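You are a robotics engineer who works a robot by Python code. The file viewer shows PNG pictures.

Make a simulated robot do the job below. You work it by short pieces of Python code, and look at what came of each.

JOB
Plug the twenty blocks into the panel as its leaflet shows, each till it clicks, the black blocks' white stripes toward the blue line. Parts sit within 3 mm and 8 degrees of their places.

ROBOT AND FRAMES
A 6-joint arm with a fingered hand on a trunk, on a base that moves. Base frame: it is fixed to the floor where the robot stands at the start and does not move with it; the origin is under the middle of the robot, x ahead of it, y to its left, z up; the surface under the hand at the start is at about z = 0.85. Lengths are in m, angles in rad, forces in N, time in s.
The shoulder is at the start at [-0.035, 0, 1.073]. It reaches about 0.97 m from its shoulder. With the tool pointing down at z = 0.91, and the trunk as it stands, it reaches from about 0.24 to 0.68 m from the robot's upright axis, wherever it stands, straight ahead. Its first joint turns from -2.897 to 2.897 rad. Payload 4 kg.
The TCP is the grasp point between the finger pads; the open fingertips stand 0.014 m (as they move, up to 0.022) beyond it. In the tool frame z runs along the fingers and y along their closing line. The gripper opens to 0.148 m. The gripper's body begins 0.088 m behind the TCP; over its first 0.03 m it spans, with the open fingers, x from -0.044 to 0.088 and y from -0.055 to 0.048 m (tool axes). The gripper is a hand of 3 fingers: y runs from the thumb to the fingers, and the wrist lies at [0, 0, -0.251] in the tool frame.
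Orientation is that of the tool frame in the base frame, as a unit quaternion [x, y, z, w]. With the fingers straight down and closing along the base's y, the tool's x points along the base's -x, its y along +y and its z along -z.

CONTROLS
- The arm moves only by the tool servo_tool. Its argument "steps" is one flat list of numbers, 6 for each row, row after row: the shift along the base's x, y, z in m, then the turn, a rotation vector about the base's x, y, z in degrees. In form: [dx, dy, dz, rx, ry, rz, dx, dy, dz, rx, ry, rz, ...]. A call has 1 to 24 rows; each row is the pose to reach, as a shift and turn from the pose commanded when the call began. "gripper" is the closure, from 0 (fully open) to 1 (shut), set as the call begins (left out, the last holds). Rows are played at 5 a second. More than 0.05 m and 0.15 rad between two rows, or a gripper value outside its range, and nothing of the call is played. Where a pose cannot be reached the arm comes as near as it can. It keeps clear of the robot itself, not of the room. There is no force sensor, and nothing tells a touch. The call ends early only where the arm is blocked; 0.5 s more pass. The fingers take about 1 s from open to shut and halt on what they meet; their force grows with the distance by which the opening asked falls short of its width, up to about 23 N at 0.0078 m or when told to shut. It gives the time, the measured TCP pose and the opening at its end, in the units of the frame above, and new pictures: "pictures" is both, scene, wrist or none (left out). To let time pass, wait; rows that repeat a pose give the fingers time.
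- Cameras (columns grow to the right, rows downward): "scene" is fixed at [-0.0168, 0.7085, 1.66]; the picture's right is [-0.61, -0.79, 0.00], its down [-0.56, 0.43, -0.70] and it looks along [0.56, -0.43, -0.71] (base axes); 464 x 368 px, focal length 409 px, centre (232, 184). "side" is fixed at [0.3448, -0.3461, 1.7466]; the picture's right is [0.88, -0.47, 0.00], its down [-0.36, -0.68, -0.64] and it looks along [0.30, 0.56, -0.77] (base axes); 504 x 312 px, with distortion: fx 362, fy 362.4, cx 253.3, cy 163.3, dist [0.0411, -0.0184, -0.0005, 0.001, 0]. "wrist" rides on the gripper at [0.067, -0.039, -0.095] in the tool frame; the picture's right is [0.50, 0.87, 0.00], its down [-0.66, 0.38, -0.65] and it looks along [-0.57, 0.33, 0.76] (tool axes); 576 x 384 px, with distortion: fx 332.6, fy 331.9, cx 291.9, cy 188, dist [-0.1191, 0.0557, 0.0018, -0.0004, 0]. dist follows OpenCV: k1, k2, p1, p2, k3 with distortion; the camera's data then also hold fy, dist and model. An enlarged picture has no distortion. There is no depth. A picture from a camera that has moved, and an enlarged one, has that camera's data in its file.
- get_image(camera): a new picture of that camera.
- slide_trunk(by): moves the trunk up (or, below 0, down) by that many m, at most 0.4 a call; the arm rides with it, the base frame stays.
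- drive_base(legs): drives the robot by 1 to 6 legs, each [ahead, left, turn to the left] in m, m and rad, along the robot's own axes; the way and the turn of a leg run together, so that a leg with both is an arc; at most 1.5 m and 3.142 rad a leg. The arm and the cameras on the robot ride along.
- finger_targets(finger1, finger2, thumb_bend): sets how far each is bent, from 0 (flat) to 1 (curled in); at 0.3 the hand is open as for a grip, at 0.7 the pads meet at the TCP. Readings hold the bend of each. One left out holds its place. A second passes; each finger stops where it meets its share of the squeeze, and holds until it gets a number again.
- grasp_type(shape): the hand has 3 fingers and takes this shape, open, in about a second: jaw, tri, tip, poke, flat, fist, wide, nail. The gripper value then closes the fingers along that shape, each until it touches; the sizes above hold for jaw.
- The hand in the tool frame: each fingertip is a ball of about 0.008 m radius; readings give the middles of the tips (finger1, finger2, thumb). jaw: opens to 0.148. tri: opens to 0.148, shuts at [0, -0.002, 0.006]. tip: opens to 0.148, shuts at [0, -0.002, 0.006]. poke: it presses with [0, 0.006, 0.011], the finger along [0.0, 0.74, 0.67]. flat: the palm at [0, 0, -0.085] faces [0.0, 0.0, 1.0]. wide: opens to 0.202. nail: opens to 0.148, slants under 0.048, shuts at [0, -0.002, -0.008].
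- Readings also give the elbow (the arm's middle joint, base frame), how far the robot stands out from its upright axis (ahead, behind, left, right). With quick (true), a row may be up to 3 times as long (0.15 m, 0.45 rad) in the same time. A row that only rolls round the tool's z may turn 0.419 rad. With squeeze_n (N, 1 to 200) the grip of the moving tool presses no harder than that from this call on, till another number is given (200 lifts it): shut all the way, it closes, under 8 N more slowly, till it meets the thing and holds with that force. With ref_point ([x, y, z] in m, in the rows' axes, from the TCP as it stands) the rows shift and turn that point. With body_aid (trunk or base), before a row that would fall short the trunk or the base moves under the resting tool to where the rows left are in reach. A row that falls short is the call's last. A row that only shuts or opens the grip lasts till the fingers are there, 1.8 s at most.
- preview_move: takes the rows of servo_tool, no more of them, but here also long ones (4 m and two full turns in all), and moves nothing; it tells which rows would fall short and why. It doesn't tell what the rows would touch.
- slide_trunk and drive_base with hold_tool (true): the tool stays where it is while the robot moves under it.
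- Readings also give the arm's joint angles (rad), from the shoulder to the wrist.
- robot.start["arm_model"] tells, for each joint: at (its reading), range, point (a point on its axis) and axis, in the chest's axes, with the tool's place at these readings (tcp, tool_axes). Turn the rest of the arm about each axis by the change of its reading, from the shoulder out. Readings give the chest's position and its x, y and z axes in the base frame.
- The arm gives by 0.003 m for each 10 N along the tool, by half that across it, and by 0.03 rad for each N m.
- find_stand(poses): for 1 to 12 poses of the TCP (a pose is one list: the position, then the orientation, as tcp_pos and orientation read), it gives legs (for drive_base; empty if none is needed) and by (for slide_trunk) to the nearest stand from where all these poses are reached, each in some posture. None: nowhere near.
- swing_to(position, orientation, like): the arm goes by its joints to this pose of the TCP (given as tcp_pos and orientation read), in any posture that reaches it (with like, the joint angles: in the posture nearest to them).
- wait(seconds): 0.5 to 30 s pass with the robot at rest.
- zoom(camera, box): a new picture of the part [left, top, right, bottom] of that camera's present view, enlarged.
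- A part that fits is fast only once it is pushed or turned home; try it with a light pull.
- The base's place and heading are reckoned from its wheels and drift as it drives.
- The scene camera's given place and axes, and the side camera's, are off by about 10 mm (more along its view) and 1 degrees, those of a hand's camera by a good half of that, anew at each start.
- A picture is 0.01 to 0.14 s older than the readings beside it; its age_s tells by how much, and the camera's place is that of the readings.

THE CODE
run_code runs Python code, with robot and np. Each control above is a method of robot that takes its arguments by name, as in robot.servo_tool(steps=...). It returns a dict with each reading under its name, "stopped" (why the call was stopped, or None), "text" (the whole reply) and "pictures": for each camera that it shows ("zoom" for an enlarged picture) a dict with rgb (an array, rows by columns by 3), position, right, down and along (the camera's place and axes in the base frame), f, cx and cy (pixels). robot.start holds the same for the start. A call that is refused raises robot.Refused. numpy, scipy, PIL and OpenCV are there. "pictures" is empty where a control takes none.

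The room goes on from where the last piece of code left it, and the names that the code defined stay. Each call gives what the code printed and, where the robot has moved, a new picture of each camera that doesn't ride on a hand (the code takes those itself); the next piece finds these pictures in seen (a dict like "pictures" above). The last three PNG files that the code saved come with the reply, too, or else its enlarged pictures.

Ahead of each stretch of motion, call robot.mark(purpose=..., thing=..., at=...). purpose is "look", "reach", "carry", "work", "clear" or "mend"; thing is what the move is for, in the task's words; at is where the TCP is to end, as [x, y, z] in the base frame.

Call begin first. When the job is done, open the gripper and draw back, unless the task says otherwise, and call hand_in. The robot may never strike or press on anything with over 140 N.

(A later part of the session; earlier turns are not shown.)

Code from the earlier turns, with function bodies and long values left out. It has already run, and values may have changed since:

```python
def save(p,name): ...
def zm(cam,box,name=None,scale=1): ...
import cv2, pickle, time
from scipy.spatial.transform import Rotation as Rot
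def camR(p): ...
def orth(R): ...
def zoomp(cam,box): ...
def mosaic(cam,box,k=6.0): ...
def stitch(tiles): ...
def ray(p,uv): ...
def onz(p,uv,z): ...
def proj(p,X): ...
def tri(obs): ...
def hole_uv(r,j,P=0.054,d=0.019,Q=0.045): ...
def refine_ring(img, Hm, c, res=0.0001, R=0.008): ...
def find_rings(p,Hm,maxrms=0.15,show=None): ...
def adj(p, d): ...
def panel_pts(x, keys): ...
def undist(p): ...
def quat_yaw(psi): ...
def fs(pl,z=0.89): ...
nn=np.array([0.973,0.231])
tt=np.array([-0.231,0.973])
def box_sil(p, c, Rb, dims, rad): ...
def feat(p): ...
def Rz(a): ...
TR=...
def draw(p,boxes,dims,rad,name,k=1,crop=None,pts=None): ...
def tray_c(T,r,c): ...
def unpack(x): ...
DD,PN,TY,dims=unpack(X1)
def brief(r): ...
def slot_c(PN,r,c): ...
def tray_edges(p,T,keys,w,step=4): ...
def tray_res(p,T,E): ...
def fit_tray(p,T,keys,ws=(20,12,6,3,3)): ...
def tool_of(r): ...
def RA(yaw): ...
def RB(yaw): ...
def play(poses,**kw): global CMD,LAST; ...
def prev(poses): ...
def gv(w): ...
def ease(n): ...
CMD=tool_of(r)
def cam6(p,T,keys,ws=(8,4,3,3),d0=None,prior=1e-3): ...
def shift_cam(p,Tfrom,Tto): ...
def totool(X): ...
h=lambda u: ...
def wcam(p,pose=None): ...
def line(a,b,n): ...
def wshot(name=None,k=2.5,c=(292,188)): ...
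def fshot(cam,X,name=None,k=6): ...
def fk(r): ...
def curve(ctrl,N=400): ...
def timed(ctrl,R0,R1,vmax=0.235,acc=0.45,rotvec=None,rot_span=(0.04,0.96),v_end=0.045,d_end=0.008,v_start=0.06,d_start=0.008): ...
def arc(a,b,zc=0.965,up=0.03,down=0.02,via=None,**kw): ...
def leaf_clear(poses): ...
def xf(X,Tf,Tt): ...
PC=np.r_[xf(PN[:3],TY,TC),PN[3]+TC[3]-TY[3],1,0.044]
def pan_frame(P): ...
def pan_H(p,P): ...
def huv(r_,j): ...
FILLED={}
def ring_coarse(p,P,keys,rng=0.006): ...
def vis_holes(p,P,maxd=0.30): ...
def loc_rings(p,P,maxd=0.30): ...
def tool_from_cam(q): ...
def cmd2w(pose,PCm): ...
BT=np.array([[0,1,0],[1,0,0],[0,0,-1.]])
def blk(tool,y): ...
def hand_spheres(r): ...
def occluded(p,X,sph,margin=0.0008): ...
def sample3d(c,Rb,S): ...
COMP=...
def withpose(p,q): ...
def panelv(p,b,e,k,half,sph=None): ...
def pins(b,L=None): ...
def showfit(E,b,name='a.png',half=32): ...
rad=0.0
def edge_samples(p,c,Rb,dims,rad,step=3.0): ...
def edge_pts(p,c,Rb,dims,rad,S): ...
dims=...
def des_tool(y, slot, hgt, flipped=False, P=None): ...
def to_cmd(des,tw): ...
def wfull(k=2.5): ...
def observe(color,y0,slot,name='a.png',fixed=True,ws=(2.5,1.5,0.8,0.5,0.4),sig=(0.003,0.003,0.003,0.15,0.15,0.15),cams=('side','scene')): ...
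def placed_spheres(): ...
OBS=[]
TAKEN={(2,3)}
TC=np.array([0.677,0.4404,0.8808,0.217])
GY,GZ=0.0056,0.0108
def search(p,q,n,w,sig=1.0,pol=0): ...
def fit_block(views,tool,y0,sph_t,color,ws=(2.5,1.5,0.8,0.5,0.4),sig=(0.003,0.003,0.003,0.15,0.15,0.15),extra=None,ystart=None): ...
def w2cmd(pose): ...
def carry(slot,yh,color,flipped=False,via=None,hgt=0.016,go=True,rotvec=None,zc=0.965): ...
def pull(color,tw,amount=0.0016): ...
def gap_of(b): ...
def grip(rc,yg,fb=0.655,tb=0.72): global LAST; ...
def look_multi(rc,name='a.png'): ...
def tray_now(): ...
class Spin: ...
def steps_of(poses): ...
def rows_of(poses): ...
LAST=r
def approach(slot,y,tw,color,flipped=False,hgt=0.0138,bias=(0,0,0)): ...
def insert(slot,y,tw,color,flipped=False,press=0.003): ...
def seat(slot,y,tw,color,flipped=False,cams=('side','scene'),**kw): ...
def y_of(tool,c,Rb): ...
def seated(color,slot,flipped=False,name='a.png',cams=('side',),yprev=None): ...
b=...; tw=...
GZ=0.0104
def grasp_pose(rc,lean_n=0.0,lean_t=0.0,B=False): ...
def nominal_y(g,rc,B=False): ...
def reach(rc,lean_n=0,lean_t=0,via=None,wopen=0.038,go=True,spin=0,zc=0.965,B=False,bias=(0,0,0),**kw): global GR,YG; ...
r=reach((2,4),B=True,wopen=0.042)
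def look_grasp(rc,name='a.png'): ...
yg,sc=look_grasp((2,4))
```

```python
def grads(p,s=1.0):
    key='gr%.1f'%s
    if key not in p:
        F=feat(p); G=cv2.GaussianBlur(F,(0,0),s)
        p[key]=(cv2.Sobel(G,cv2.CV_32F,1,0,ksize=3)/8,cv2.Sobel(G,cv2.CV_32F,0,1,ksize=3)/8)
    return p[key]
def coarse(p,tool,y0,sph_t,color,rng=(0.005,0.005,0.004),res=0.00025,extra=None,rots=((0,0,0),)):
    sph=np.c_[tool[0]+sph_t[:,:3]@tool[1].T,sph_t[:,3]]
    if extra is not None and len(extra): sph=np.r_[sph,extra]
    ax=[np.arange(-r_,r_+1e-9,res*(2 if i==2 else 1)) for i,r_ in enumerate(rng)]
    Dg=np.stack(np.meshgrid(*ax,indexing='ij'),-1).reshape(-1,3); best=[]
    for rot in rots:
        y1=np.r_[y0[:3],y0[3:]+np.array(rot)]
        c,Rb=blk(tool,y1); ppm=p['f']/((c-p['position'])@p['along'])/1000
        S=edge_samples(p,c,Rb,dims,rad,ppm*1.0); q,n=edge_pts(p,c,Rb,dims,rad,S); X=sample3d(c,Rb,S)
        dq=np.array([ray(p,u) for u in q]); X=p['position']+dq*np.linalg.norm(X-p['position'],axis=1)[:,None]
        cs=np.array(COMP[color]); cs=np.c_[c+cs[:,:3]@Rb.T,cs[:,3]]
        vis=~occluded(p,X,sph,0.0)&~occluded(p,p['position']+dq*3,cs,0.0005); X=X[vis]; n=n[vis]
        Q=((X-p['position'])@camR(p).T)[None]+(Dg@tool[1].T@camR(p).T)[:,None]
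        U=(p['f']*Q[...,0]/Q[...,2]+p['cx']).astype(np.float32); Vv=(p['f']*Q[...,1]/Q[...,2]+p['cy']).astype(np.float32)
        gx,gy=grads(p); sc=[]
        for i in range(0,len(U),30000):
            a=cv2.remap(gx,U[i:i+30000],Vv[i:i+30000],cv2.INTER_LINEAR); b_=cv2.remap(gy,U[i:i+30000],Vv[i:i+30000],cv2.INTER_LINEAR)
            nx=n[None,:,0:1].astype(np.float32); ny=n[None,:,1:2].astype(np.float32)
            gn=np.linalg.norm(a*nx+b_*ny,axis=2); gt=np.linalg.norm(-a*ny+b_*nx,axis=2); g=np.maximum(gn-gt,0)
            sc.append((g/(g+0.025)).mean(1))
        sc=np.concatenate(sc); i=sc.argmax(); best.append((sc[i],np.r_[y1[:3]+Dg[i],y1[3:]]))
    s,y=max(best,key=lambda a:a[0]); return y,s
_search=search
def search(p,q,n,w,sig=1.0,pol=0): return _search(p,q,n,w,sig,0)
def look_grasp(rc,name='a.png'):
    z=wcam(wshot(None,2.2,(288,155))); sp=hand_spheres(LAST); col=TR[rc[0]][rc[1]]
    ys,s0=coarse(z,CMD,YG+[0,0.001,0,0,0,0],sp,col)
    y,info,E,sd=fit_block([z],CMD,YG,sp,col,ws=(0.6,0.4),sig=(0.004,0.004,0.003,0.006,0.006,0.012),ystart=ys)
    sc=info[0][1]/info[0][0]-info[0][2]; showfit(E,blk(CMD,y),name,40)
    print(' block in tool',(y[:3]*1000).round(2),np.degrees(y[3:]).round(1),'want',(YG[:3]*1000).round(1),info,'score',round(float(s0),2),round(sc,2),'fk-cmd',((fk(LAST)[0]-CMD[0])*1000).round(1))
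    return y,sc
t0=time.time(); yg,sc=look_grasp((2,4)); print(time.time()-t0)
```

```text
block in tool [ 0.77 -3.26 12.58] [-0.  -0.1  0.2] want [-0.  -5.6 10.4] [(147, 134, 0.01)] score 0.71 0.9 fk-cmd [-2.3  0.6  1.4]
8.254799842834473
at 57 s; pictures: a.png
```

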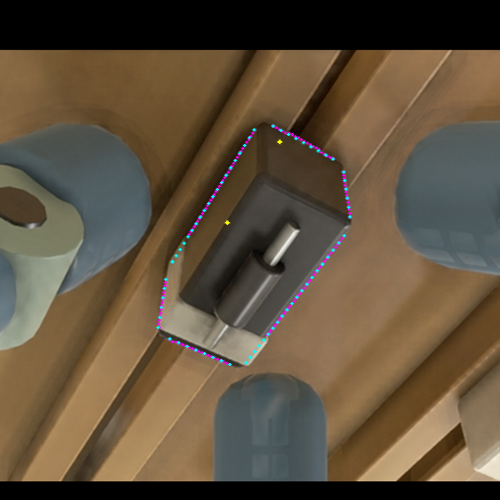

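```python
def grip(rc,yg,w=0.018):
    nm=TR[rc[0]][rc[1]]+' block'
    e=yg[:3]-(YG[:3]+[0,GY-0.0046,0])
    if abs(e[0])>0.002 or abs(e[1])>0.002 or e[2]>0.0012 or e[2]<-0.0016:
        g=(CMD[0]+CMD[1]@np.clip(e*0.75,-0.005,0.005),CMD[1])
        robot.mark(purpose='reach',thing=nm,at=g[0].tolist())
        r=play([g]); brief(r); yg,sc=look_grasp(rc)
    robot.mark(purpose='reach',thing=nm,at=CMD[0].tolist())
    r=play([CMD],gripper=gv(w)); brief(r); print(r['fingertips']); TAKEN.add(rc)
    return yg
def look_held(rc,yg,name='a.png'):
    z=wcam(wshot(None,2.2,(288,155))); sp=hand_spheres(LAST); col=TR[rc[0]][rc[1]]
    y0=np.r_[yg[:3]-[0,0,0.001],YG[3:]]
    ys,s0=coarse(z,CMD,y0,sp,col,rng=(0.003,0.003,0.003),res=0.0003,rots=[(0,0,0),(-0.05,0,0)])
    y,info,E,sd=fit_block([z],CMD,y0,sp,col,ws=(1.0,0.6,0.4),sig=(0.003,0.003,0.002,0.06,0.03,0.08),ystart=ys)
    sc=info[0][1]/info[0][0]-info[0][2]; showfit(E,blk(CMD,y),name,40)
    print(' held',(y[:3]*1000).round(2),np.degrees(y[3:]).round(1),info,'score',round(float(s0),2),round(sc,2)); return y,sc
yg=grip((2,4),yg); yh,sc=look_held((2,4),yg,'b.png')
```

```text
t 57.9 stop None tcp [0.6251, 0.3423, 0.8895] q [0.779, -0.627, 0.002, -0.001] w 0.0425 bend [0.59, 0.59, 0.59]
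 block in tool [-0.56 -3.37 12.09] [0.8 0.3 0.2] want [-0.  -5.6 10.4] [(149, 125, 0.07)] score 0.71 0.77 fk-cmd [-1.9  0.2  0.8]
t 59.0 stop None tcp [0.6252, 0.3424, 0.8895] q [0.779, -0.627, 0.002, -0.001] w 0.0225 bend [0.71, 0.71, 0.64]
[[0.0064, 0.0076, 0.0004], [-0.0056, 0.0083, 0.0015], [-0.0002, -0.018, 0.0041]]
 held [-1.29 -3.45 10.3 ] [-3.4 -1.   0.6] [(70, 65, 0.01)] score 0.72 0.92
at 59 s; pictures: scene, side, a.png, b.png
```

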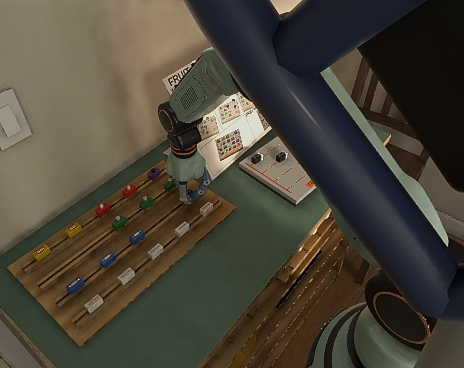

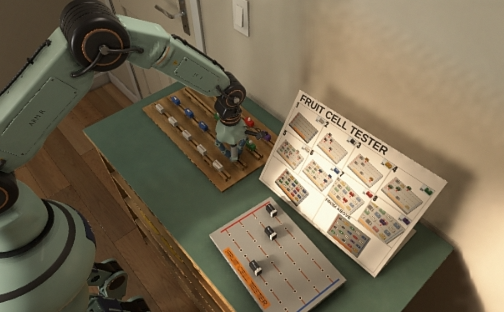

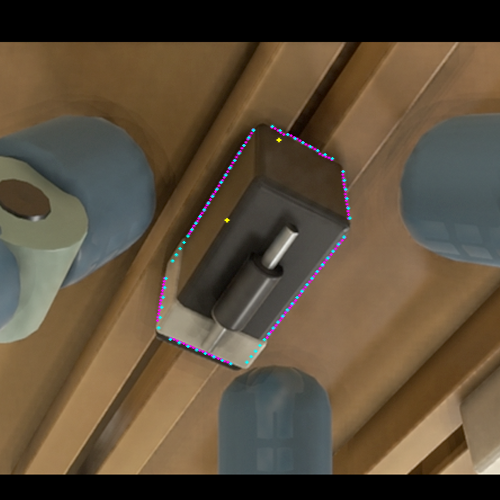

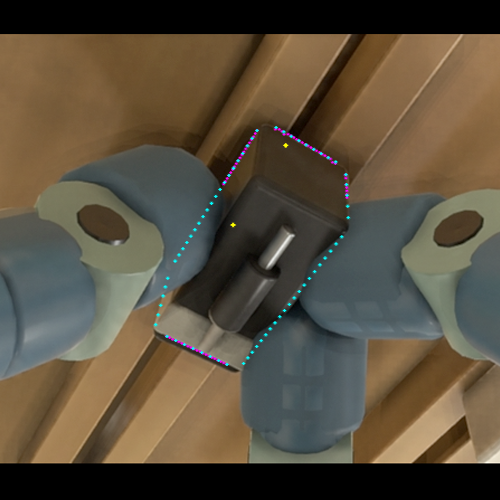

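```python
def search(p,q,n,w,sig=1.0,pol=0): return _search(p,q,n,w,sig,pol)
yh=np.r_[-0.0003,-0.0044,0.0086,np.radians([-3.6,0,0.3])]
def carry(slot,yh,color,flipped=False,via=None,hgt=0.0165,go=True,spin=0,zc=0.965,bias=(0,0,0),**kw):
    g=w2cmd(des_tool(yh,slot,hgt,flipped)); g=(g[0]+np.array(bias),g[1])
    if spin: kw.update(rotvec=Spin(CMD[1],g[1],spin),rot_span=(0.005,0.995))
    poses=arc(CMD,g,zc=zc,up=0.04,down=0.03,via=via,**kw)
    lc=leaf_clear(poses); print('rows',len(poses),'leaflet',round(lc,3),np.round(steps_of(poses),3))
    if len(poses)<=24: pv=prev(poses); print(pv)
    if not go: return poses
    assert lc>0.015 and pv.startswith('every')
    robot.mark(purpose='carry',thing=color+' block',at=g[0].tolist())
    r=play(poses,**({'quick':True} if steps_of(poses)[1]>0.149 else {})); brief(r); print(r['fingertips'],((fk(r)[0]-CMD[0])*1000).round(1)); return r
def observe(color,y0,slot,name='a.png',cams=('side','scene'),rng=(0.003,0.003,0.003),rots=((0,0,0),(0.045,0,0),(-0.045,0,0),(0,0,0.05),(0,0,-0.05))):
    m=wfull(); p,ob,rms=loc_rings(wcam(m,cmd2w(CMD,PC)),PN); tw=tool_from_cam(p)
    z=withpose(wshot(None,2.5,(285,150)),p); c=blk(tw,y0)[0]; sp=hand_spheres(LAST); ex=placed_spheres()
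    vs=[z]+[fshot(k,c) for k in cams]
    sig=(0.003,0.003,0.002,0.08,0.035,0.12); res=[]
    for ys,ws in ((y0,(1.5,0.8,0.5,0.4)),(None,(1.0,0.6,0.4))):
        if ys is None: ys,s0=coarse(z,tw,y0,sp,color,rng=rng,res=0.0004,rots=rots)
        y,info,E,sd=fit_block(vs,tw,y0,sp,color,ws=ws,sig=sig,extra=ex,ystart=ys)
        res.append((info[0][1]/info[0][0]-info[0][2]+0.002*sum(i[1] for i in info[1:]),y,info,E,sd))
    sc,y,info,E,sd=max(res,key=lambda a:a[0])
    b=blk(tw,y); showfit(E,b,name)
    hl=panel_pts(PN,[(slot[0],2*slot[1]),(slot[0],2*slot[1]+1)]); pn=pins(b)
    if pn[0,1]<pn[1,1]: pn=pn[::-1]
    tp=cmd2w(CMD,PC); up=b[1][:,2]
    print('rings',len(ob),round(rms,2),'tool-cmd mm',((tw[0]-tp[0])*1000).round(2),'deg',np.degrees(Rot.from_matrix(tw[1]@tp[1].T).as_rotvec()).round(2),'scores',[round(a[0],2) for a in res],'spread',(np.abs(pins(blk(tw,res[0][1]))-pins(blk(tw,res[1][1]))).max()*1000).round(2))
    print(' in hand',(y[:3]*1000).round(2),np.degrees(y[3:]).round(1),info,'pins-holes',((pn-hl)*1000).round(2).tolist(),'gap',round(gap_of(b)*1000,2),'tilt',np.degrees(up[:2]).round(1))
    OBS.append(dict(cmd=CMD,tw=tw,y=y,r=LAST,slot=slot,color=color,cam=p,err=pn-hl,sc=sc))
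    return tw,y,b
r=carry((2,0),yh,'black',spin=1,hgt=0.018)
tw,y,b=observe('black',yh,(2,0))
```

```text
rows 20 leaflet 0.032 [0.03  0.199]
every row is in reach
t 63.4 stop None tcp [0.5451, 0.1016, 0.9135] q [0.655, 0.755, -0.025, -0.022] w 0.0214 bend [0.7, 0.71, 0.64]
[[0.0068, 0.0078, 0.0022], [-0.007, 0.0083, 0.0016], [0.0, -0.0191, 0.0061]] [-2.4  2.5 -0.7]
rings 13 0.04 tool-cmd mm [-0.85  1.17  0.06] deg [-0.17  0.35  0.01] scores [1.12, 1.12] spread 0.02
 in hand [-0.28 -3.97  8.4 ] [-4.6  1.3 -0.1] [(67, 66, 0.02), (41, 39, 0.05), (40, 40, 0.11)] pins-holes [[-0.36, 1.69, 6.47], [-0.22, 1.71, 6.07]] gap 18.26 tilt [-0.5 -1.3]
at 63 s; pictures: scene, side, a.png
```

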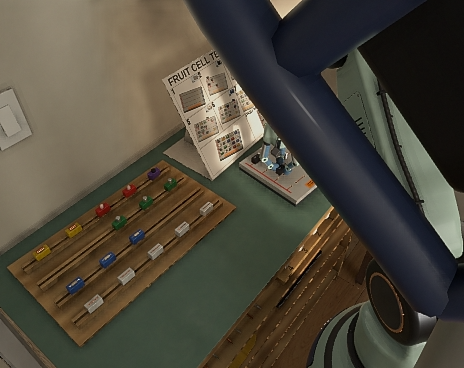

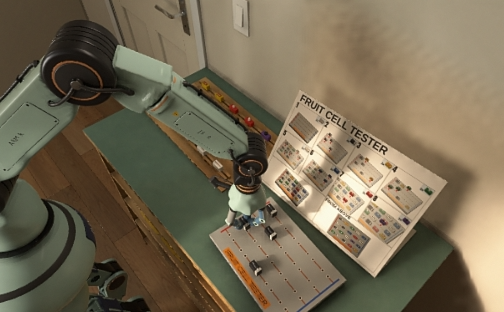

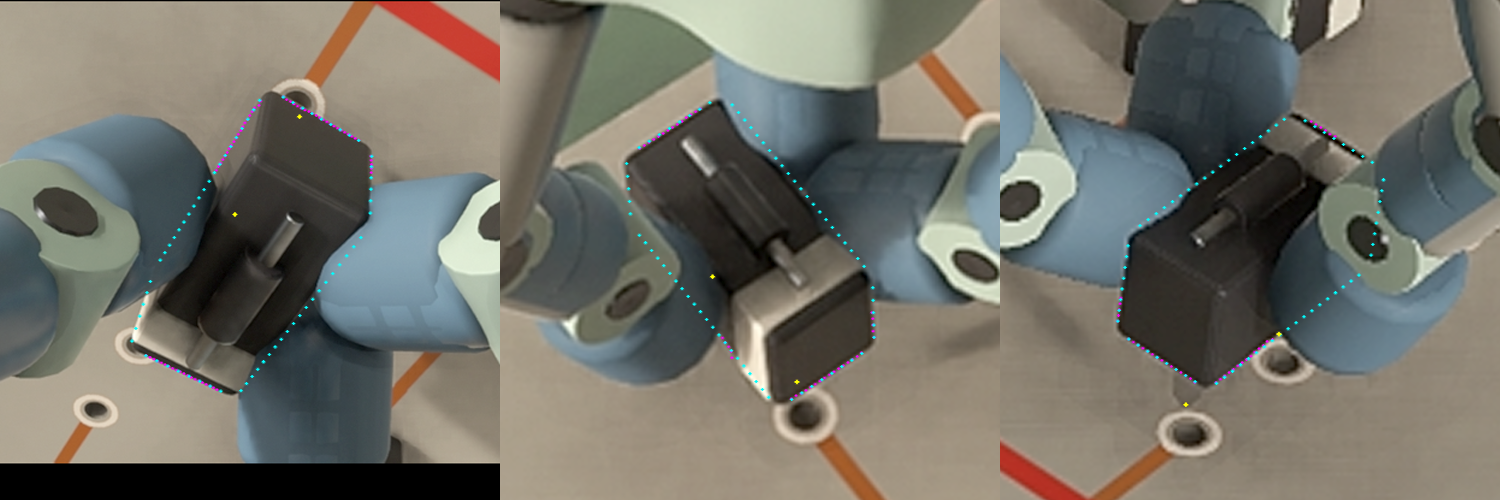

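```python
TYP=np.array([-0.0003,-0.0003,0.0])
def insert(slot,y,tw,color,flipped=False,press=0.003,k=0.4,typ=None):
    gap0=blk(tw,y)[0][2]-0.009-PN[2]
    off=tw[0]-cmd2w(CMD,PC)[0]; bias=np.clip(k*(off-(TYP if typ is None else typ)),-0.0007,0.0007)
    hs=([(gap0+0.0135)/2] if gap0>0.0155 else [])+[0.0135,0.0118,0.008,0.004,0.0005,-press+0.0007,-press]
    seq=[to_cmd(des_tool(y,slot,h_,flipped),tw) for h_ in hs]; seq=[(p+bias,R) for p,R in seq]
    robot.mark(purpose='work',thing=color+' block',at=seq[-1][0].tolist())
    r=play(seq); brief(r); print(r['fingertips'],((fk(r)[0]-CMD[0])*1000).round(1)); return r
def seat(slot,y,tw,color,flipped=False,cams=('side','scene'),**kw):
    insert(slot,y,tw,color,flipped,**kw)
    tw,y,b,sc=seated(color,slot,flipped,'a.png',cams)
    if sc>0.6 and abs(gap_of(b))<0.0004:
        pull(color,tw,0.0018); tw,y,b,sc=seated(color,slot,flipped,'b.png',cams)
        ok=sc>0.6 and abs(gap_of(b))<0.0004; print('HELD' if ok else 'CHECK')
        if ok: FILLED[slot]=color
    else: print('CHECK')
    return tw,y,b
tw,y,b=seat((2,0),y,tw,'black')
```

```text
t 65.2 stop None tcp [0.5463, 0.1018, 0.8935] q [0.658, 0.752, -0.036, -0.018] w 0.0214 bend [0.71, 0.71, 0.64]
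[[0.0068, 0.0078, 0.0022], [-0.007, 0.0083, 0.0016], [0.0, -0.0191, 0.0061]] [-2.   1.2  1.8]
SEAT rings 15 tool-cmd [-0.46  0.48  2.88] in hand [-0.23 -4.16  8.  ] [-4.3  1.  -0.2] [(66, 60, 0.02), (39, 34, 0.0), (38, 38, 0.11)] scores [0.9] gap 0.23 off [ 0.05 -0.04]
t 66.0 stop None tcp [0.5458, 0.1015, 0.8945] q [0.658, 0.752, -0.035, -0.017] w 0.0205 bend [0.7, 0.7, 0.64]
SEAT rings 15 tool-cmd [-0.62  0.45 -1.17] in hand [-0.18 -3.99  9.03] [-4.3  1.  -0.3] [(68, 61, 0.02), (40, 34, 0.11), (39, 39, 0.11)] scores [0.89] gap 0.02 off [-0.04 -0.02]
HELD
at 66 s; pictures: scene, side, a.png, b.png
```

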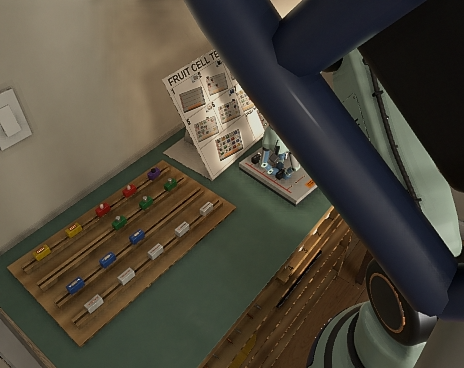

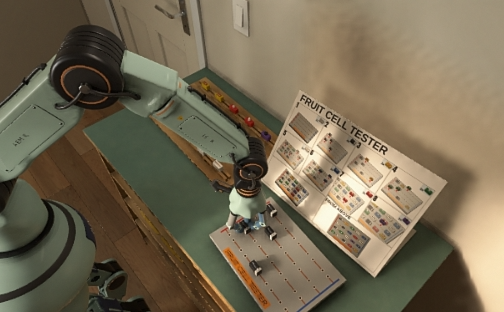

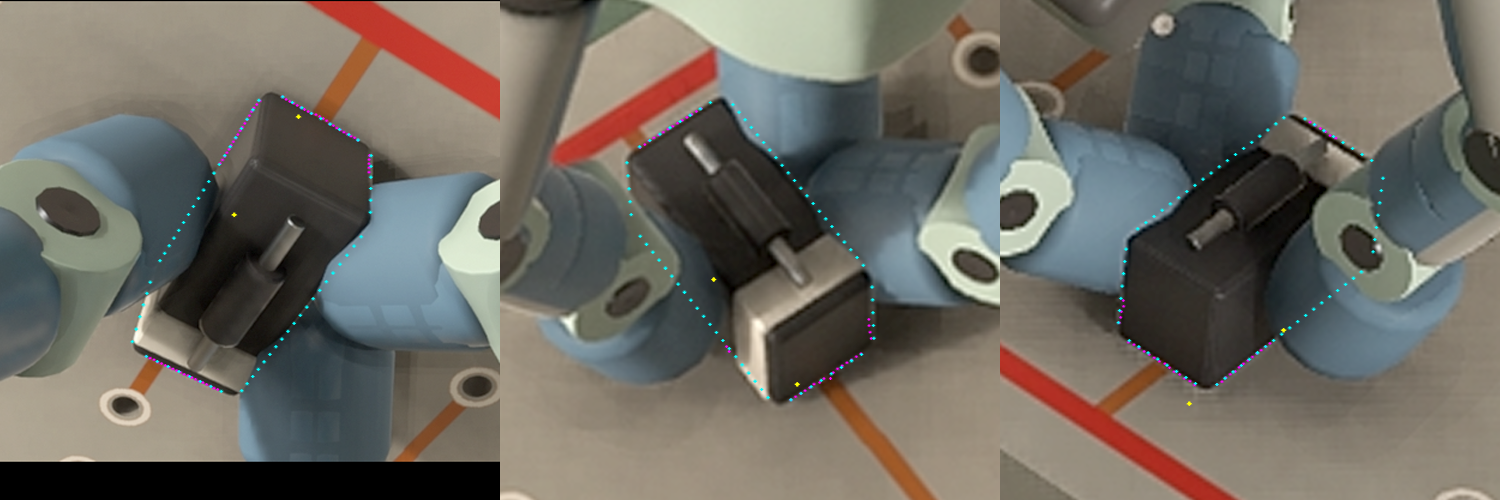

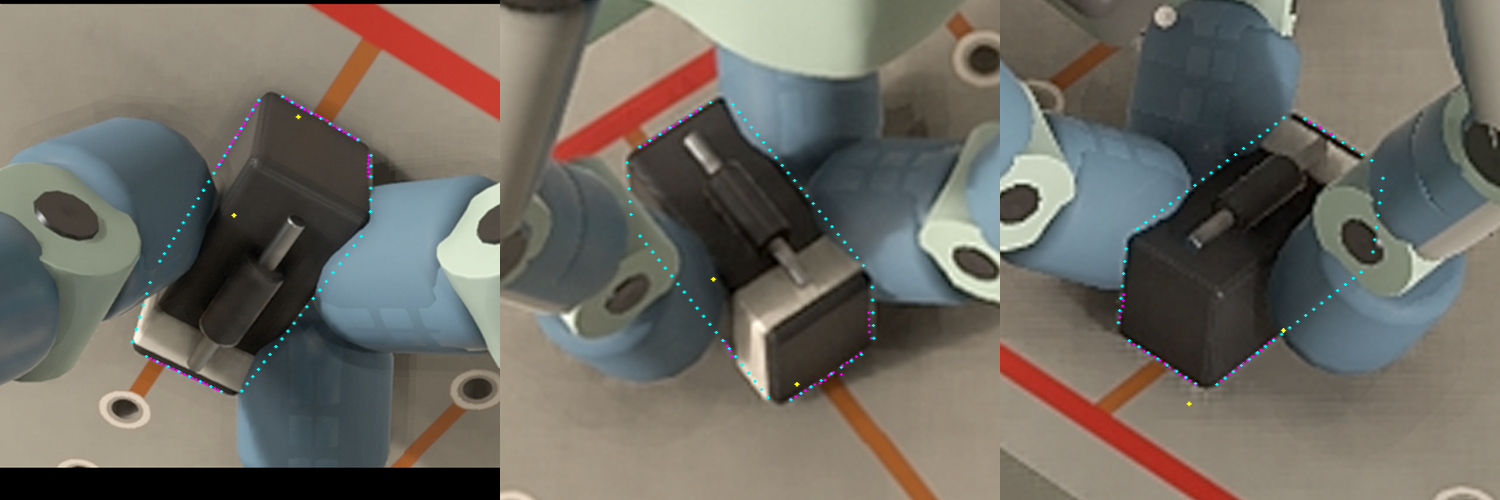

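```python
def wdist(g): return np.linalg.norm(g[0]-0.251*g[1][:,2]+[-0.002,0.001,0]-[0.060,0.311,1.158])
for rc,ln,lt in [((0,0),6,5),((0,0),6,3),((0,0),5,5),((0,1),3,0),((0,1),2,0),((0,2),0,0),((0,3),0,0),((0,4),0,0),((0,4),1,0),((1,0),0,0)]:
    g=grasp_pose(rc,ln,lt); print(rc,ln,lt,round(wdist(g),4),round(wdist((g[0]+[0,0,0.06],g[1])),4),prev([g])[:90])
yt=np.r_[0,-0.0043,0.0088,np.radians([-4,0,0])]
for s_ in [(0,1),(3,4),(0,2),(0,3),(1,4),(0,4),(2,4),(1,3)]:
    g=w2cmd(des_tool(yt,s_,0.0)); print(s_,round(wdist(g),4),round(wdist((g[0]+[0,0,0.05],g[1])),4))
```

```text
(0, 0) 6 5 0.7116 0.7127 every row is in reach
(0, 0) 6 3 0.7145 0.7156 every row is in reach
(0, 0) 5 5 0.7159 0.7169 every row is in reach
(0, 1) 3 0 0.707 0.7082 every row is in reach
(0, 1) 2 0 0.7113 0.7125 every row is in reach
(0, 2) 0 0 0.7052 0.7064 every row is in reach
(0, 3) 0 0 0.7004 0.7016 every row is in reach
(0, 4) 0 0 0.7059 0.7071 every row is in reach
(0, 4) 1 0 0.7015 0.7027 every row is in reach
(1, 0) 0 0 0.6836 0.6848 every row is in reach
(0, 1) 0.6478 0.6488
(3, 4) 0.6501 0.6511
(0, 2) 0.6769 0.6778
(0, 3) 0.7088 0.7097
(1, 4) 0.7109 0.7118
(0, 4) 0.7433 0.7442
(2, 4) 0.6798 0.6807
(1, 3) 0.6747 0.6757
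at 66 s; pictures: scene, side
```

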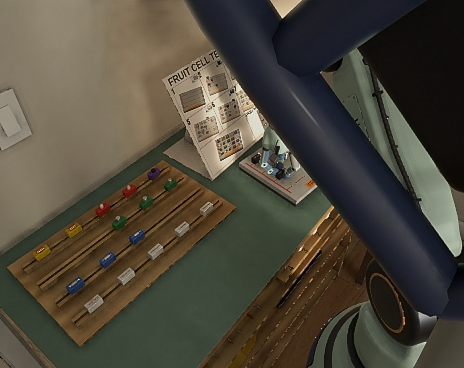

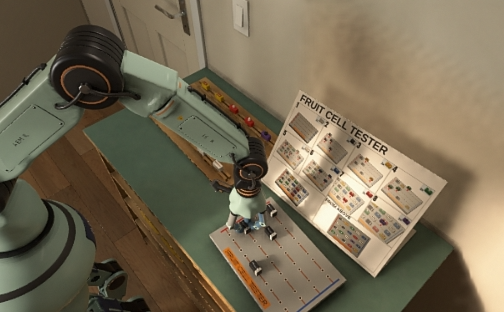

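```python
def reach(rc,lean_n=0,lean_t=0,via=None,wopen=0.039,go=True,spin=0,zc=0.965,B=False,bias=None,short=0.0,**kw):
    global GR,YG
    GR=grasp_pose(rc,lean_n,lean_t,B); YG=nominal_y(GR,rc,B)
    GR=(GR[0]+(GR[1][:,1]*0.0007 if bias is None else np.array(bias)),GR[1])
    if spin: kw.update(rotvec=Spin(CMD[1],GR[1],spin),rot_span=(0.005,0.995))
    st=(CMD[0]+CMD[1][:,1]*0.001*[1,1,0],CMD[1])
    poses=[CMD]+arc(st,(GR[0]+[0,0,short],GR[1]),zc=zc,up=0.045,down=0.045-short,via=via,**kw)
    lc=leaf_clear(poses); print('rows',len(poses),'leaflet',round(lc,3),np.round(steps_of(poses),3),'wrist',round(max(wdist(p) for p in poses),4))
    if len(poses)<=24: pv=prev(poses); print(pv)
    if not go: return poses
    assert lc>0.015 and pv.startswith('every')
    robot.mark(purpose='reach',thing=TR[rc[0]][rc[1]]+' block',at=poses[-1][0].tolist())
    r=play(poses,gripper=gv(wopen),**({'quick':True} if steps_of(poses)[1]>0.149 else {})); brief(r); return r
GZ=0.0106
r=reach((0,1),lean_n=3)
yg,sc=look_grasp((0,1)); _=fshot('side',slot_c(PN,2,1),'b.png',4); print(r['joint angles'])
```

```text
rows 19 leaflet 0.067 [0.046 0.016] wrist 0.7076
every row is in reach
t 70.8 stop None tcp [0.7114, 0.6216, 0.8902] q [0.63, 0.777, 0.022, 0.016] w 0.0409 bend [0.59, 0.59, 0.59]
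 block in tool [-1.1  -4.86 10.03] [ 2.5 -0.2 -0.3] want [ 0.  -5.8 10.6] [(171, 144, 0.05)] score 0.88 0.79 fk-cmd [-1.  -0.4 -2.1]
[-0.213, 1.197, 0.0, 0.646, -0.033, 1.157, 0.253]
at 71 s; pictures: scene, side, a.png, b.png
```

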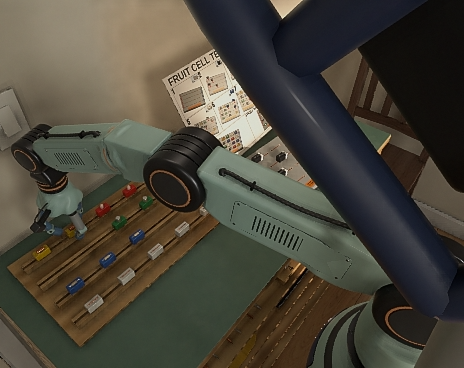

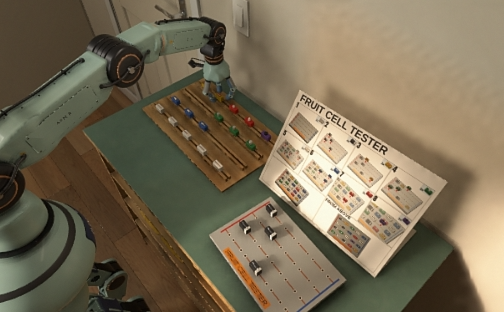

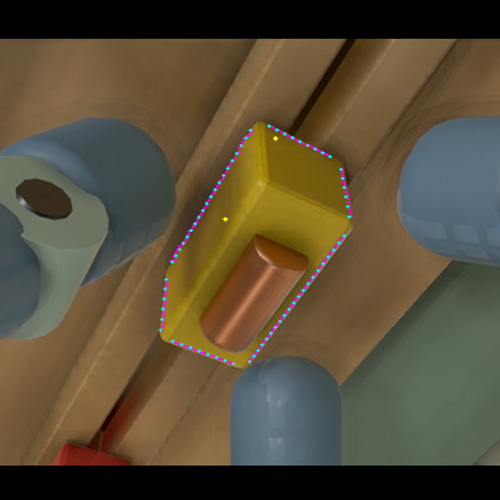

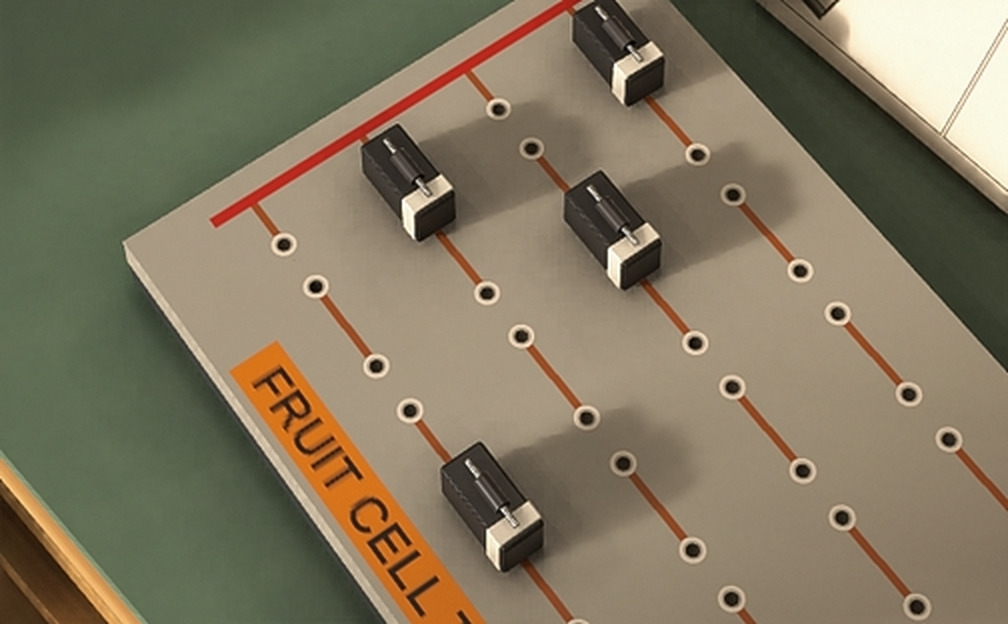

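```python
def nt(n_,t_): return n_*nn+t_*tt
def auto_via(a,b):
    A=np.array([a[:2]@nn,a[:2]@tt]); B_=np.array([b[:2]@nn,b[:2]@tt])
    tr,pa=(A,B_) if A[1]>B_[1] else (B_,A)
    s=np.clip((tr[1]-0.15)/(tr[1]-pa[1]),0,1); n_at=tr[0]+(pa[0]-tr[0])*s
    if n_at<0.675: return None
    k=np.array([0.655,min(0.19,tr[1]+0.0)])
    v=[tr+(k-tr)*min(0.5,0.09/np.linalg.norm(k-tr)),k,pa+(k-pa)*min(0.5,0.09/np.linalg.norm(k-pa))]
    v=[nt(*q) for q in v]
    return v if A[1]>B_[1] else v[::-1]
def pick_carry(rc,slot,yg,**kw):
    col=TR[rc[0]][rc[1]]
    yg=grip(rc,yg); yh,sc=look_held(rc,yg,'c.png')
    assert sc>0.7 and 0.016<LAST['width']<0.030,'grip doubtful'
    yc=yh.copy(); yc[3]=0.5*(yh[3]+YG[3]-np.radians(4.0)); yc[4]=0.5*(yh[4]+YG[4]); yc[5]*=0.5
    carry(slot,yc,col,via=auto_via(CMD[0],slot_c(PC,*slot)),**kw)
    return observe(col,yc,slot)
tw,y,b=pick_carry((0,1),(0,1),yg)
```

```text
t 72.1 stop None tcp [0.7094, 0.6214, 0.8894] q [0.629, 0.777, 0.02, 0.015] w 0.022 bend [0.71, 0.71, 0.64]
[[0.0072, 0.0085, 0.002], [-0.0068, 0.0076, 0.001], [-0.0002, -0.0193, 0.0057]]
 held [-1.6  -4.32  8.47] [ 0.3  0.2 -0.3] [(63, 55, 0.04)] score 0.86 0.83
rows 18 leaflet 0.058 [0.046 0.01 ]
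every row is in reach
t 76.2 stop None tcp [0.6419, 0.0624, 0.913] q [0.657, 0.753, -0.002, -0.003] w 0.0235 bend [0.71, 0.71, 0.63]
[[0.0056, 0.008, 0.0007], [-0.0061, 0.0071, 0.0007], [0.0002, -0.0187, 0.0049]] [-0.3  1.5  0.8]
rings 8 0.02 tool-cmd mm [1.53 1.26 0.9 ] deg [0.17 0.25 0.18] scores [1.09, 1.09] spread 0.01
 in hand [-1.22 -5.1   7.26] [-1.8  1.3  0.4] [(66, 63, 0.02), (49, 45, 0.23), (33, 32, 0.13)] pins-holes [[1.12, 2.13, 6.88], [1.0, 2.12, 6.4]] gap 18.63 tilt [-1.  -1.6]
at 76 s; pictures: scene, side, c.png, a.png
```

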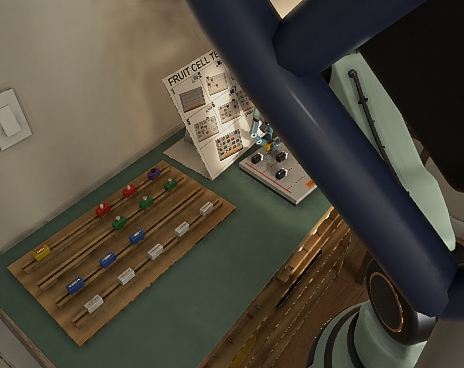

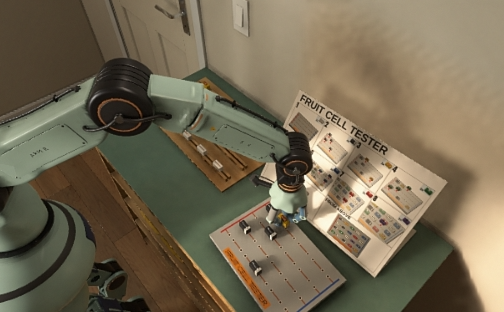

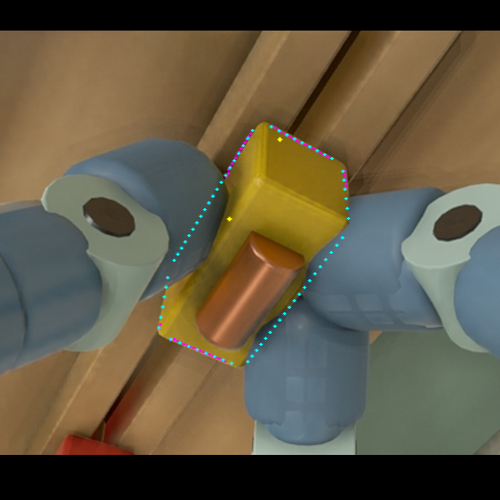

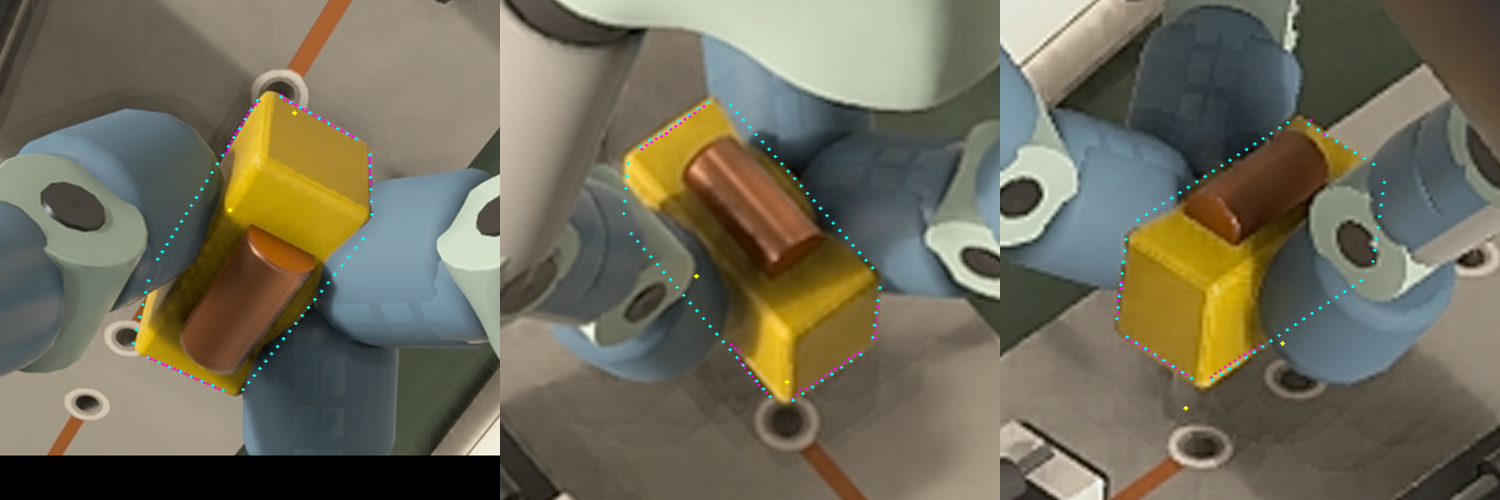

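```python
def plug(slot,y,tw,color,cams=('side','scene')):
    off=tw[0]-cmd2w(CMD,PC)[0]; k=0.4
    if np.linalg.norm((off-TYP)[:2])>0.0018 or np.abs(OBS[-1]['err'][:,:2]).max()>0.003:
        approach(slot,y,tw,color,hgt=0.0142,bias=np.clip(0.3*(off-TYP),-0.0007,0.0007))
        tw,y,b=observe(color,y,slot,'c.png',cams=cams); k=0.2
        assert np.abs(OBS[-1]['err'][:,:2]).max()<0.0022 and OBS[-1]['sc']>0.65
    return seat(slot,y,tw,color,cams=cams,k=k)
tw,y,b=plug((0,1),y,tw,'yellow')
```

```text
t 77.1 stop None tcp [0.6416, 0.0597, 0.9069] q [0.657, 0.754, -0.017, 0.002] w 0.0235 bend [0.71, 0.71, 0.63]
[-0.6  0.9 -1. ]
rings 8 0.03 tool-cmd mm [1.22 0.56 0.04] deg [ 0.34 -0.17 -0.22] scores [1.03, 1.03] spread 0.04
 in hand [-1.22 -5.38  7.23] [-2.   1.7  0.4] [(66, 60, 0.03), (50, 47, 0.22), (33, 28, 0.13)] pins-holes [[0.28, -0.01, 1.69], [0.13, -0.03, 1.53]] gap 13.61 tilt [-0.6 -0.5]
t 78.5 stop None tcp [0.6419, 0.0604, 0.8931] q [0.655, 0.756, -0.025, 0.003] w 0.023 bend [0.71, 0.71, 0.63]
[[0.0069, 0.0074, 0.0005], [-0.0061, 0.0071, 0.0007], [-0.0004, -0.02, 0.0059]] [-1.  -0.   2.8]
SEAT rings 9 tool-cmd [1.01 0.11 2.93] in hand [-0.95 -5.44  7.25] [-2.   2.6 -0.2] [(66, 56, 0.03), (48, 41, 0.24), (35, 26, 0.18)] scores [0.79, 0.8, 0.56, 0.04] gap -0.1 off [-0.01 -0.09]
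t 79.1 stop None tcp [0.6418, 0.0602, 0.8935] q [0.654, 0.756, -0.026, 0.002] w 0.0229 bend [0.71, 0.71, 0.63]
SEAT rings 9 tool-cmd [ 0.84 -0.02 -1.71] in hand [-0.85 -5.23  7.51] [-2.1  2.5 -0.2] [(65, 56, 0.03), (47, 37, 0.26), (34, 27, 0.2)] scores [0.78, 0.79, 0.65, 0.05] gap -0.08 off [-0.01 -0.09]
HELD
at 79 s; pictures: scene, side, c.png, a.png, b.png
```

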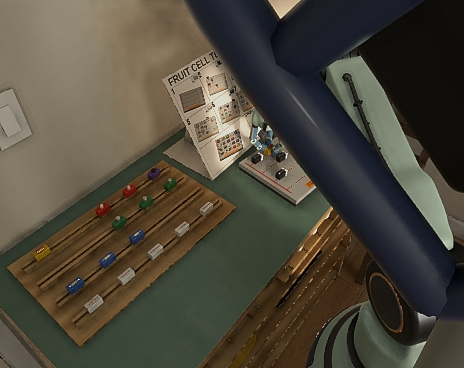

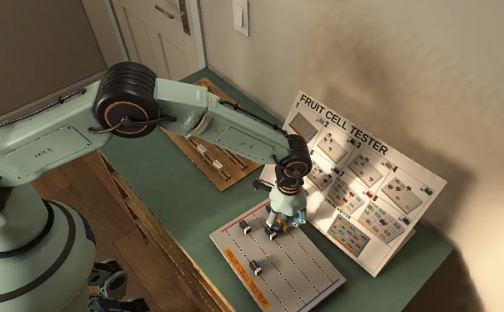

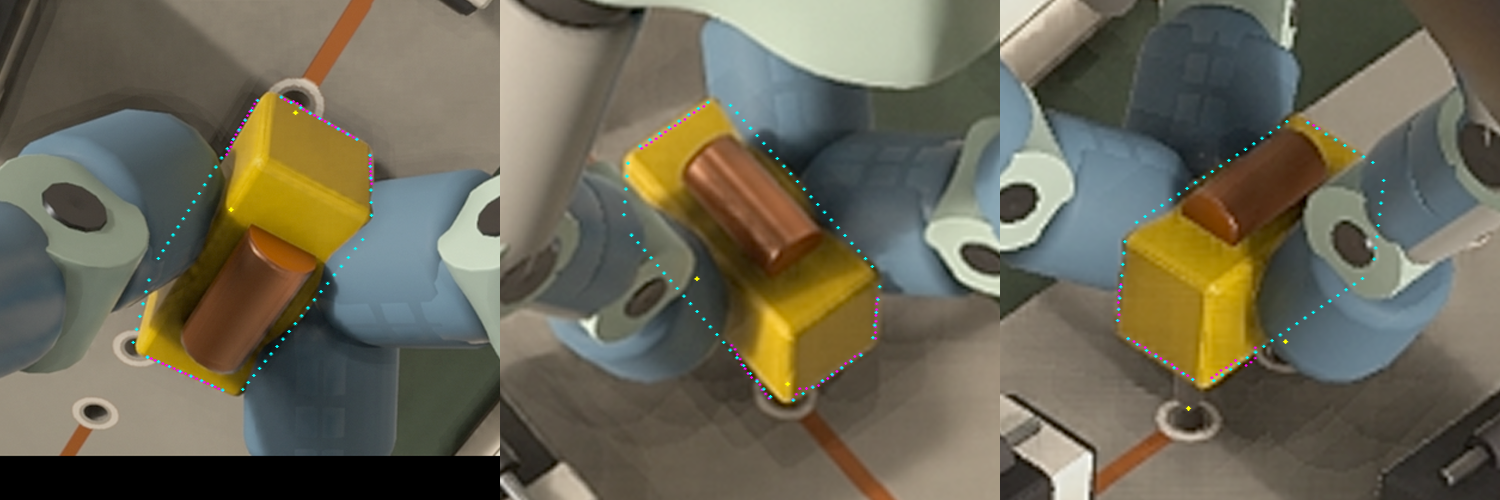

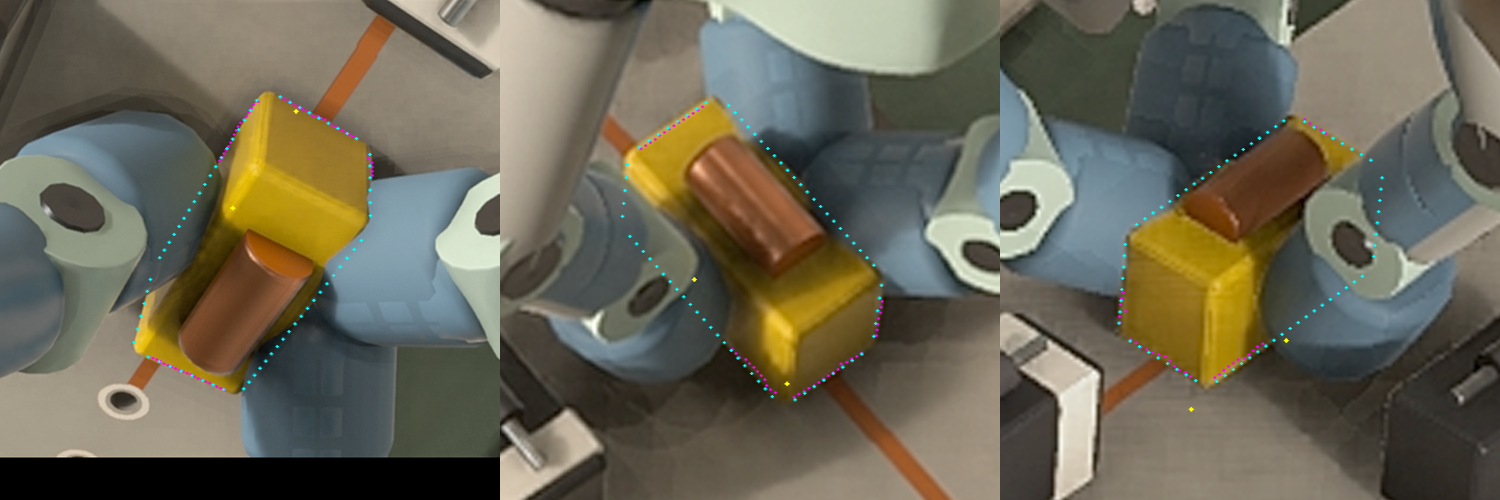

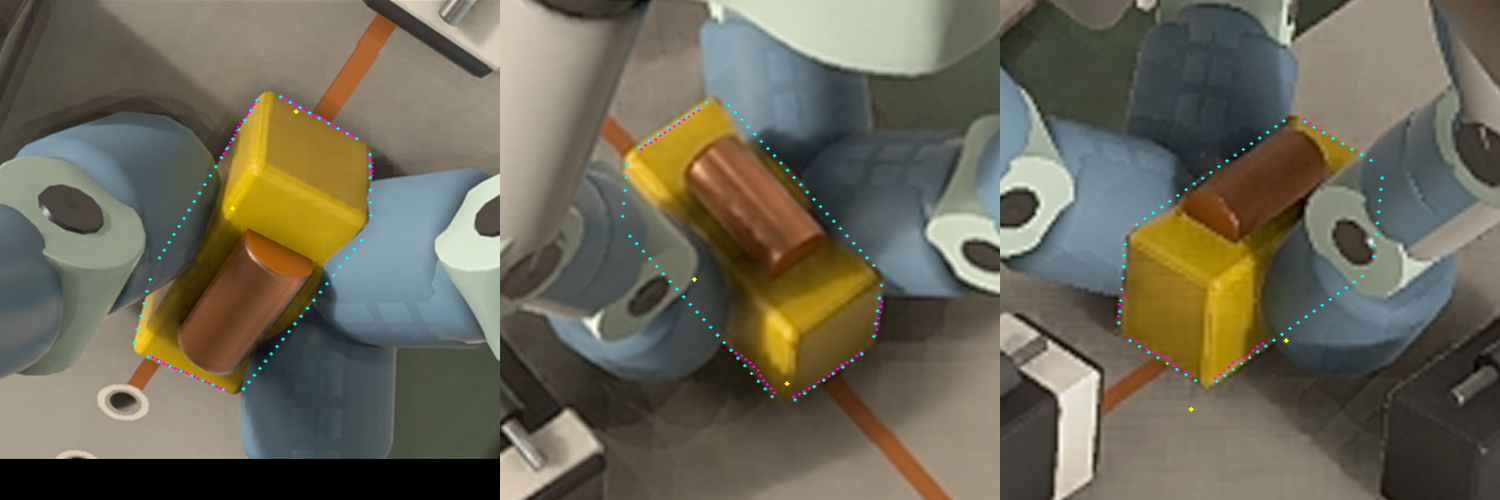

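```python
def look_hover(rc,name='a.png'):
    z=wcam(wshot(None,2.0,(288,140))); sp=hand_spheres(LAST); col=TR[rc[0]][rc[1]]
    y0=y_of(CMD,tray_c(TC,*rc),RA(TC[3])@BT)
    ys,s0=coarse(z,CMD,y0+[0,0.001,0,0,0,0],sp,col,rng=(0.004,0.004,0.003),res=0.0003)
    y,info,E,sd=fit_block([z],CMD,y0,sp,col,ws=(0.7,0.4),sig=(0.004,0.004,0.002,0.006,0.006,0.012),ystart=ys)
    sc=info[0][1]/info[0][0]-info[0][2]; showfit(E,blk(CMD,y),name,40)
    print(' hover: seen-expected',((y-y0)[:3]*1000).round(2),info,'score',round(float(s0),2),round(sc,2),'fk-cmd',((fk(LAST)[0]-CMD[0])*1000).round(1))
    return y,sc
def descend(rc,y):
    global GR
    c=blk(CMD,y)[0]; want=YG[:3]+[0,GY-0.0046,0]
    p=c-GR[1]@want; p=0.75*p+0.25*GR[0]; GR=(p,GR[1])
    robot.mark(purpose='reach',thing=TR[rc[0]][rc[1]]+' block',at=p.tolist())
    poses=line(CMD,GR,4); poses=[(np.r_[p[:2],q[2]] if i>0 else np.r_[(p[:2]+CMD[0][:2])/2,q[2]],R) for i,(q,R) in enumerate(poses)]
    r=play(poses,gripper=gv(0.039)); brief(r); return look_grasp(rc,'b.png')
GZ=0.0106
r=reach((0,0),lean_n=5.5,lean_t=4.5,wopen=0.033,short=0.024,via=auto_via(CMD[0],tray_c(TC,0,0)))
yv,sc=look_hover((0,0)); print(r['joint angles'],r['fingertips']); _=fshot('side',slot_c(PN,1,1),'c.png',4)
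```

```text
rows 21 leaflet 0.05 [0.045 0.017] wrist 0.715
every row is in reach
t 84.4 stop None tcp [0.6906, 0.7042, 0.9154] q [0.627, 0.776, 0.062, 0.001] w 0.0331 bend [0.61, 0.61, 0.61]
 hover: seen-expected [-1.27  2.8   0.81] [(143, 136, 0.01)] score 0.88 0.94 fk-cmd [-2.3  0.1 -0.6]
[-0.309, 1.213, 0.0, 0.546, 0.014, 1.18, 0.328] [[0.0207, 0.0112, 0.0063], [-0.0211, 0.0126, 0.0059], [0.0002, -0.0241, 0.0062]]
at 84 s; pictures: scene, side, a.png, c.png
```

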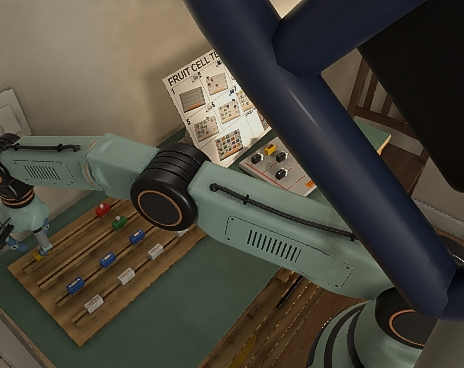

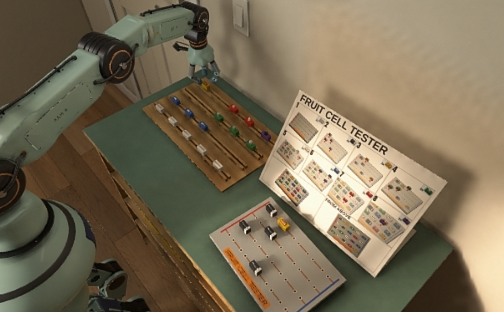

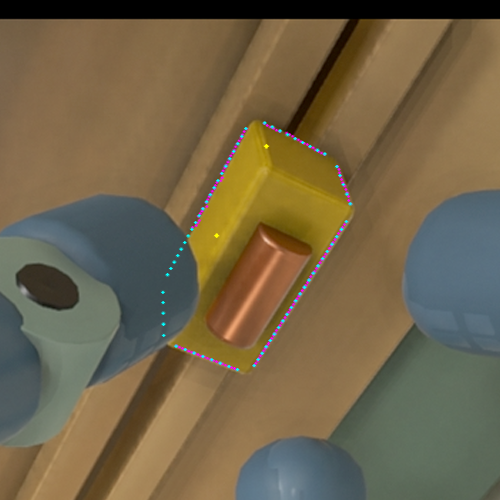

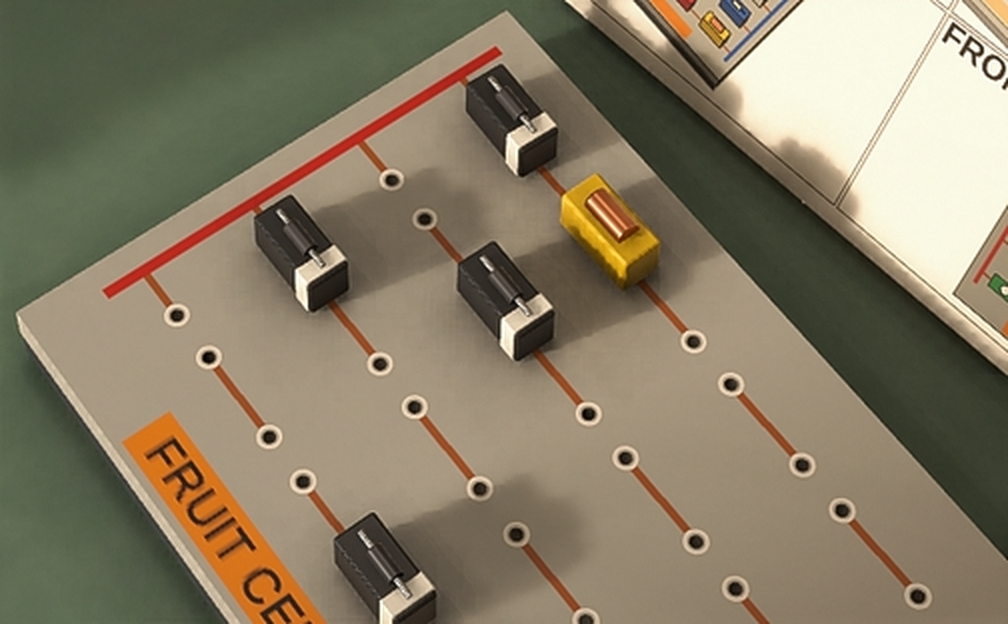

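```python
yg,sc=descend((0,0),yv); print(wdist(CMD),LAST['joint angles'])
```

```text
t 85.5 stop None tcp [0.6929, 0.704, 0.892] q [0.627, 0.776, 0.062, 0.001] w 0.0395 bend [0.59, 0.59, 0.59]
 block in tool [-0.98 -4.6  12.54] [ 4.9 -4.8  0.1] want [-0.4 -6.  10.6] [(174, 147, 0.04)] score 0.88 0.8 fk-cmd [-2.1 -1.2 -1. ]
0.7156584376359022 [-0.305, 1.255, 0.0, 0.531, 0.014, 1.155, 0.325]
at 86 s; pictures: scene, side, b.png
```

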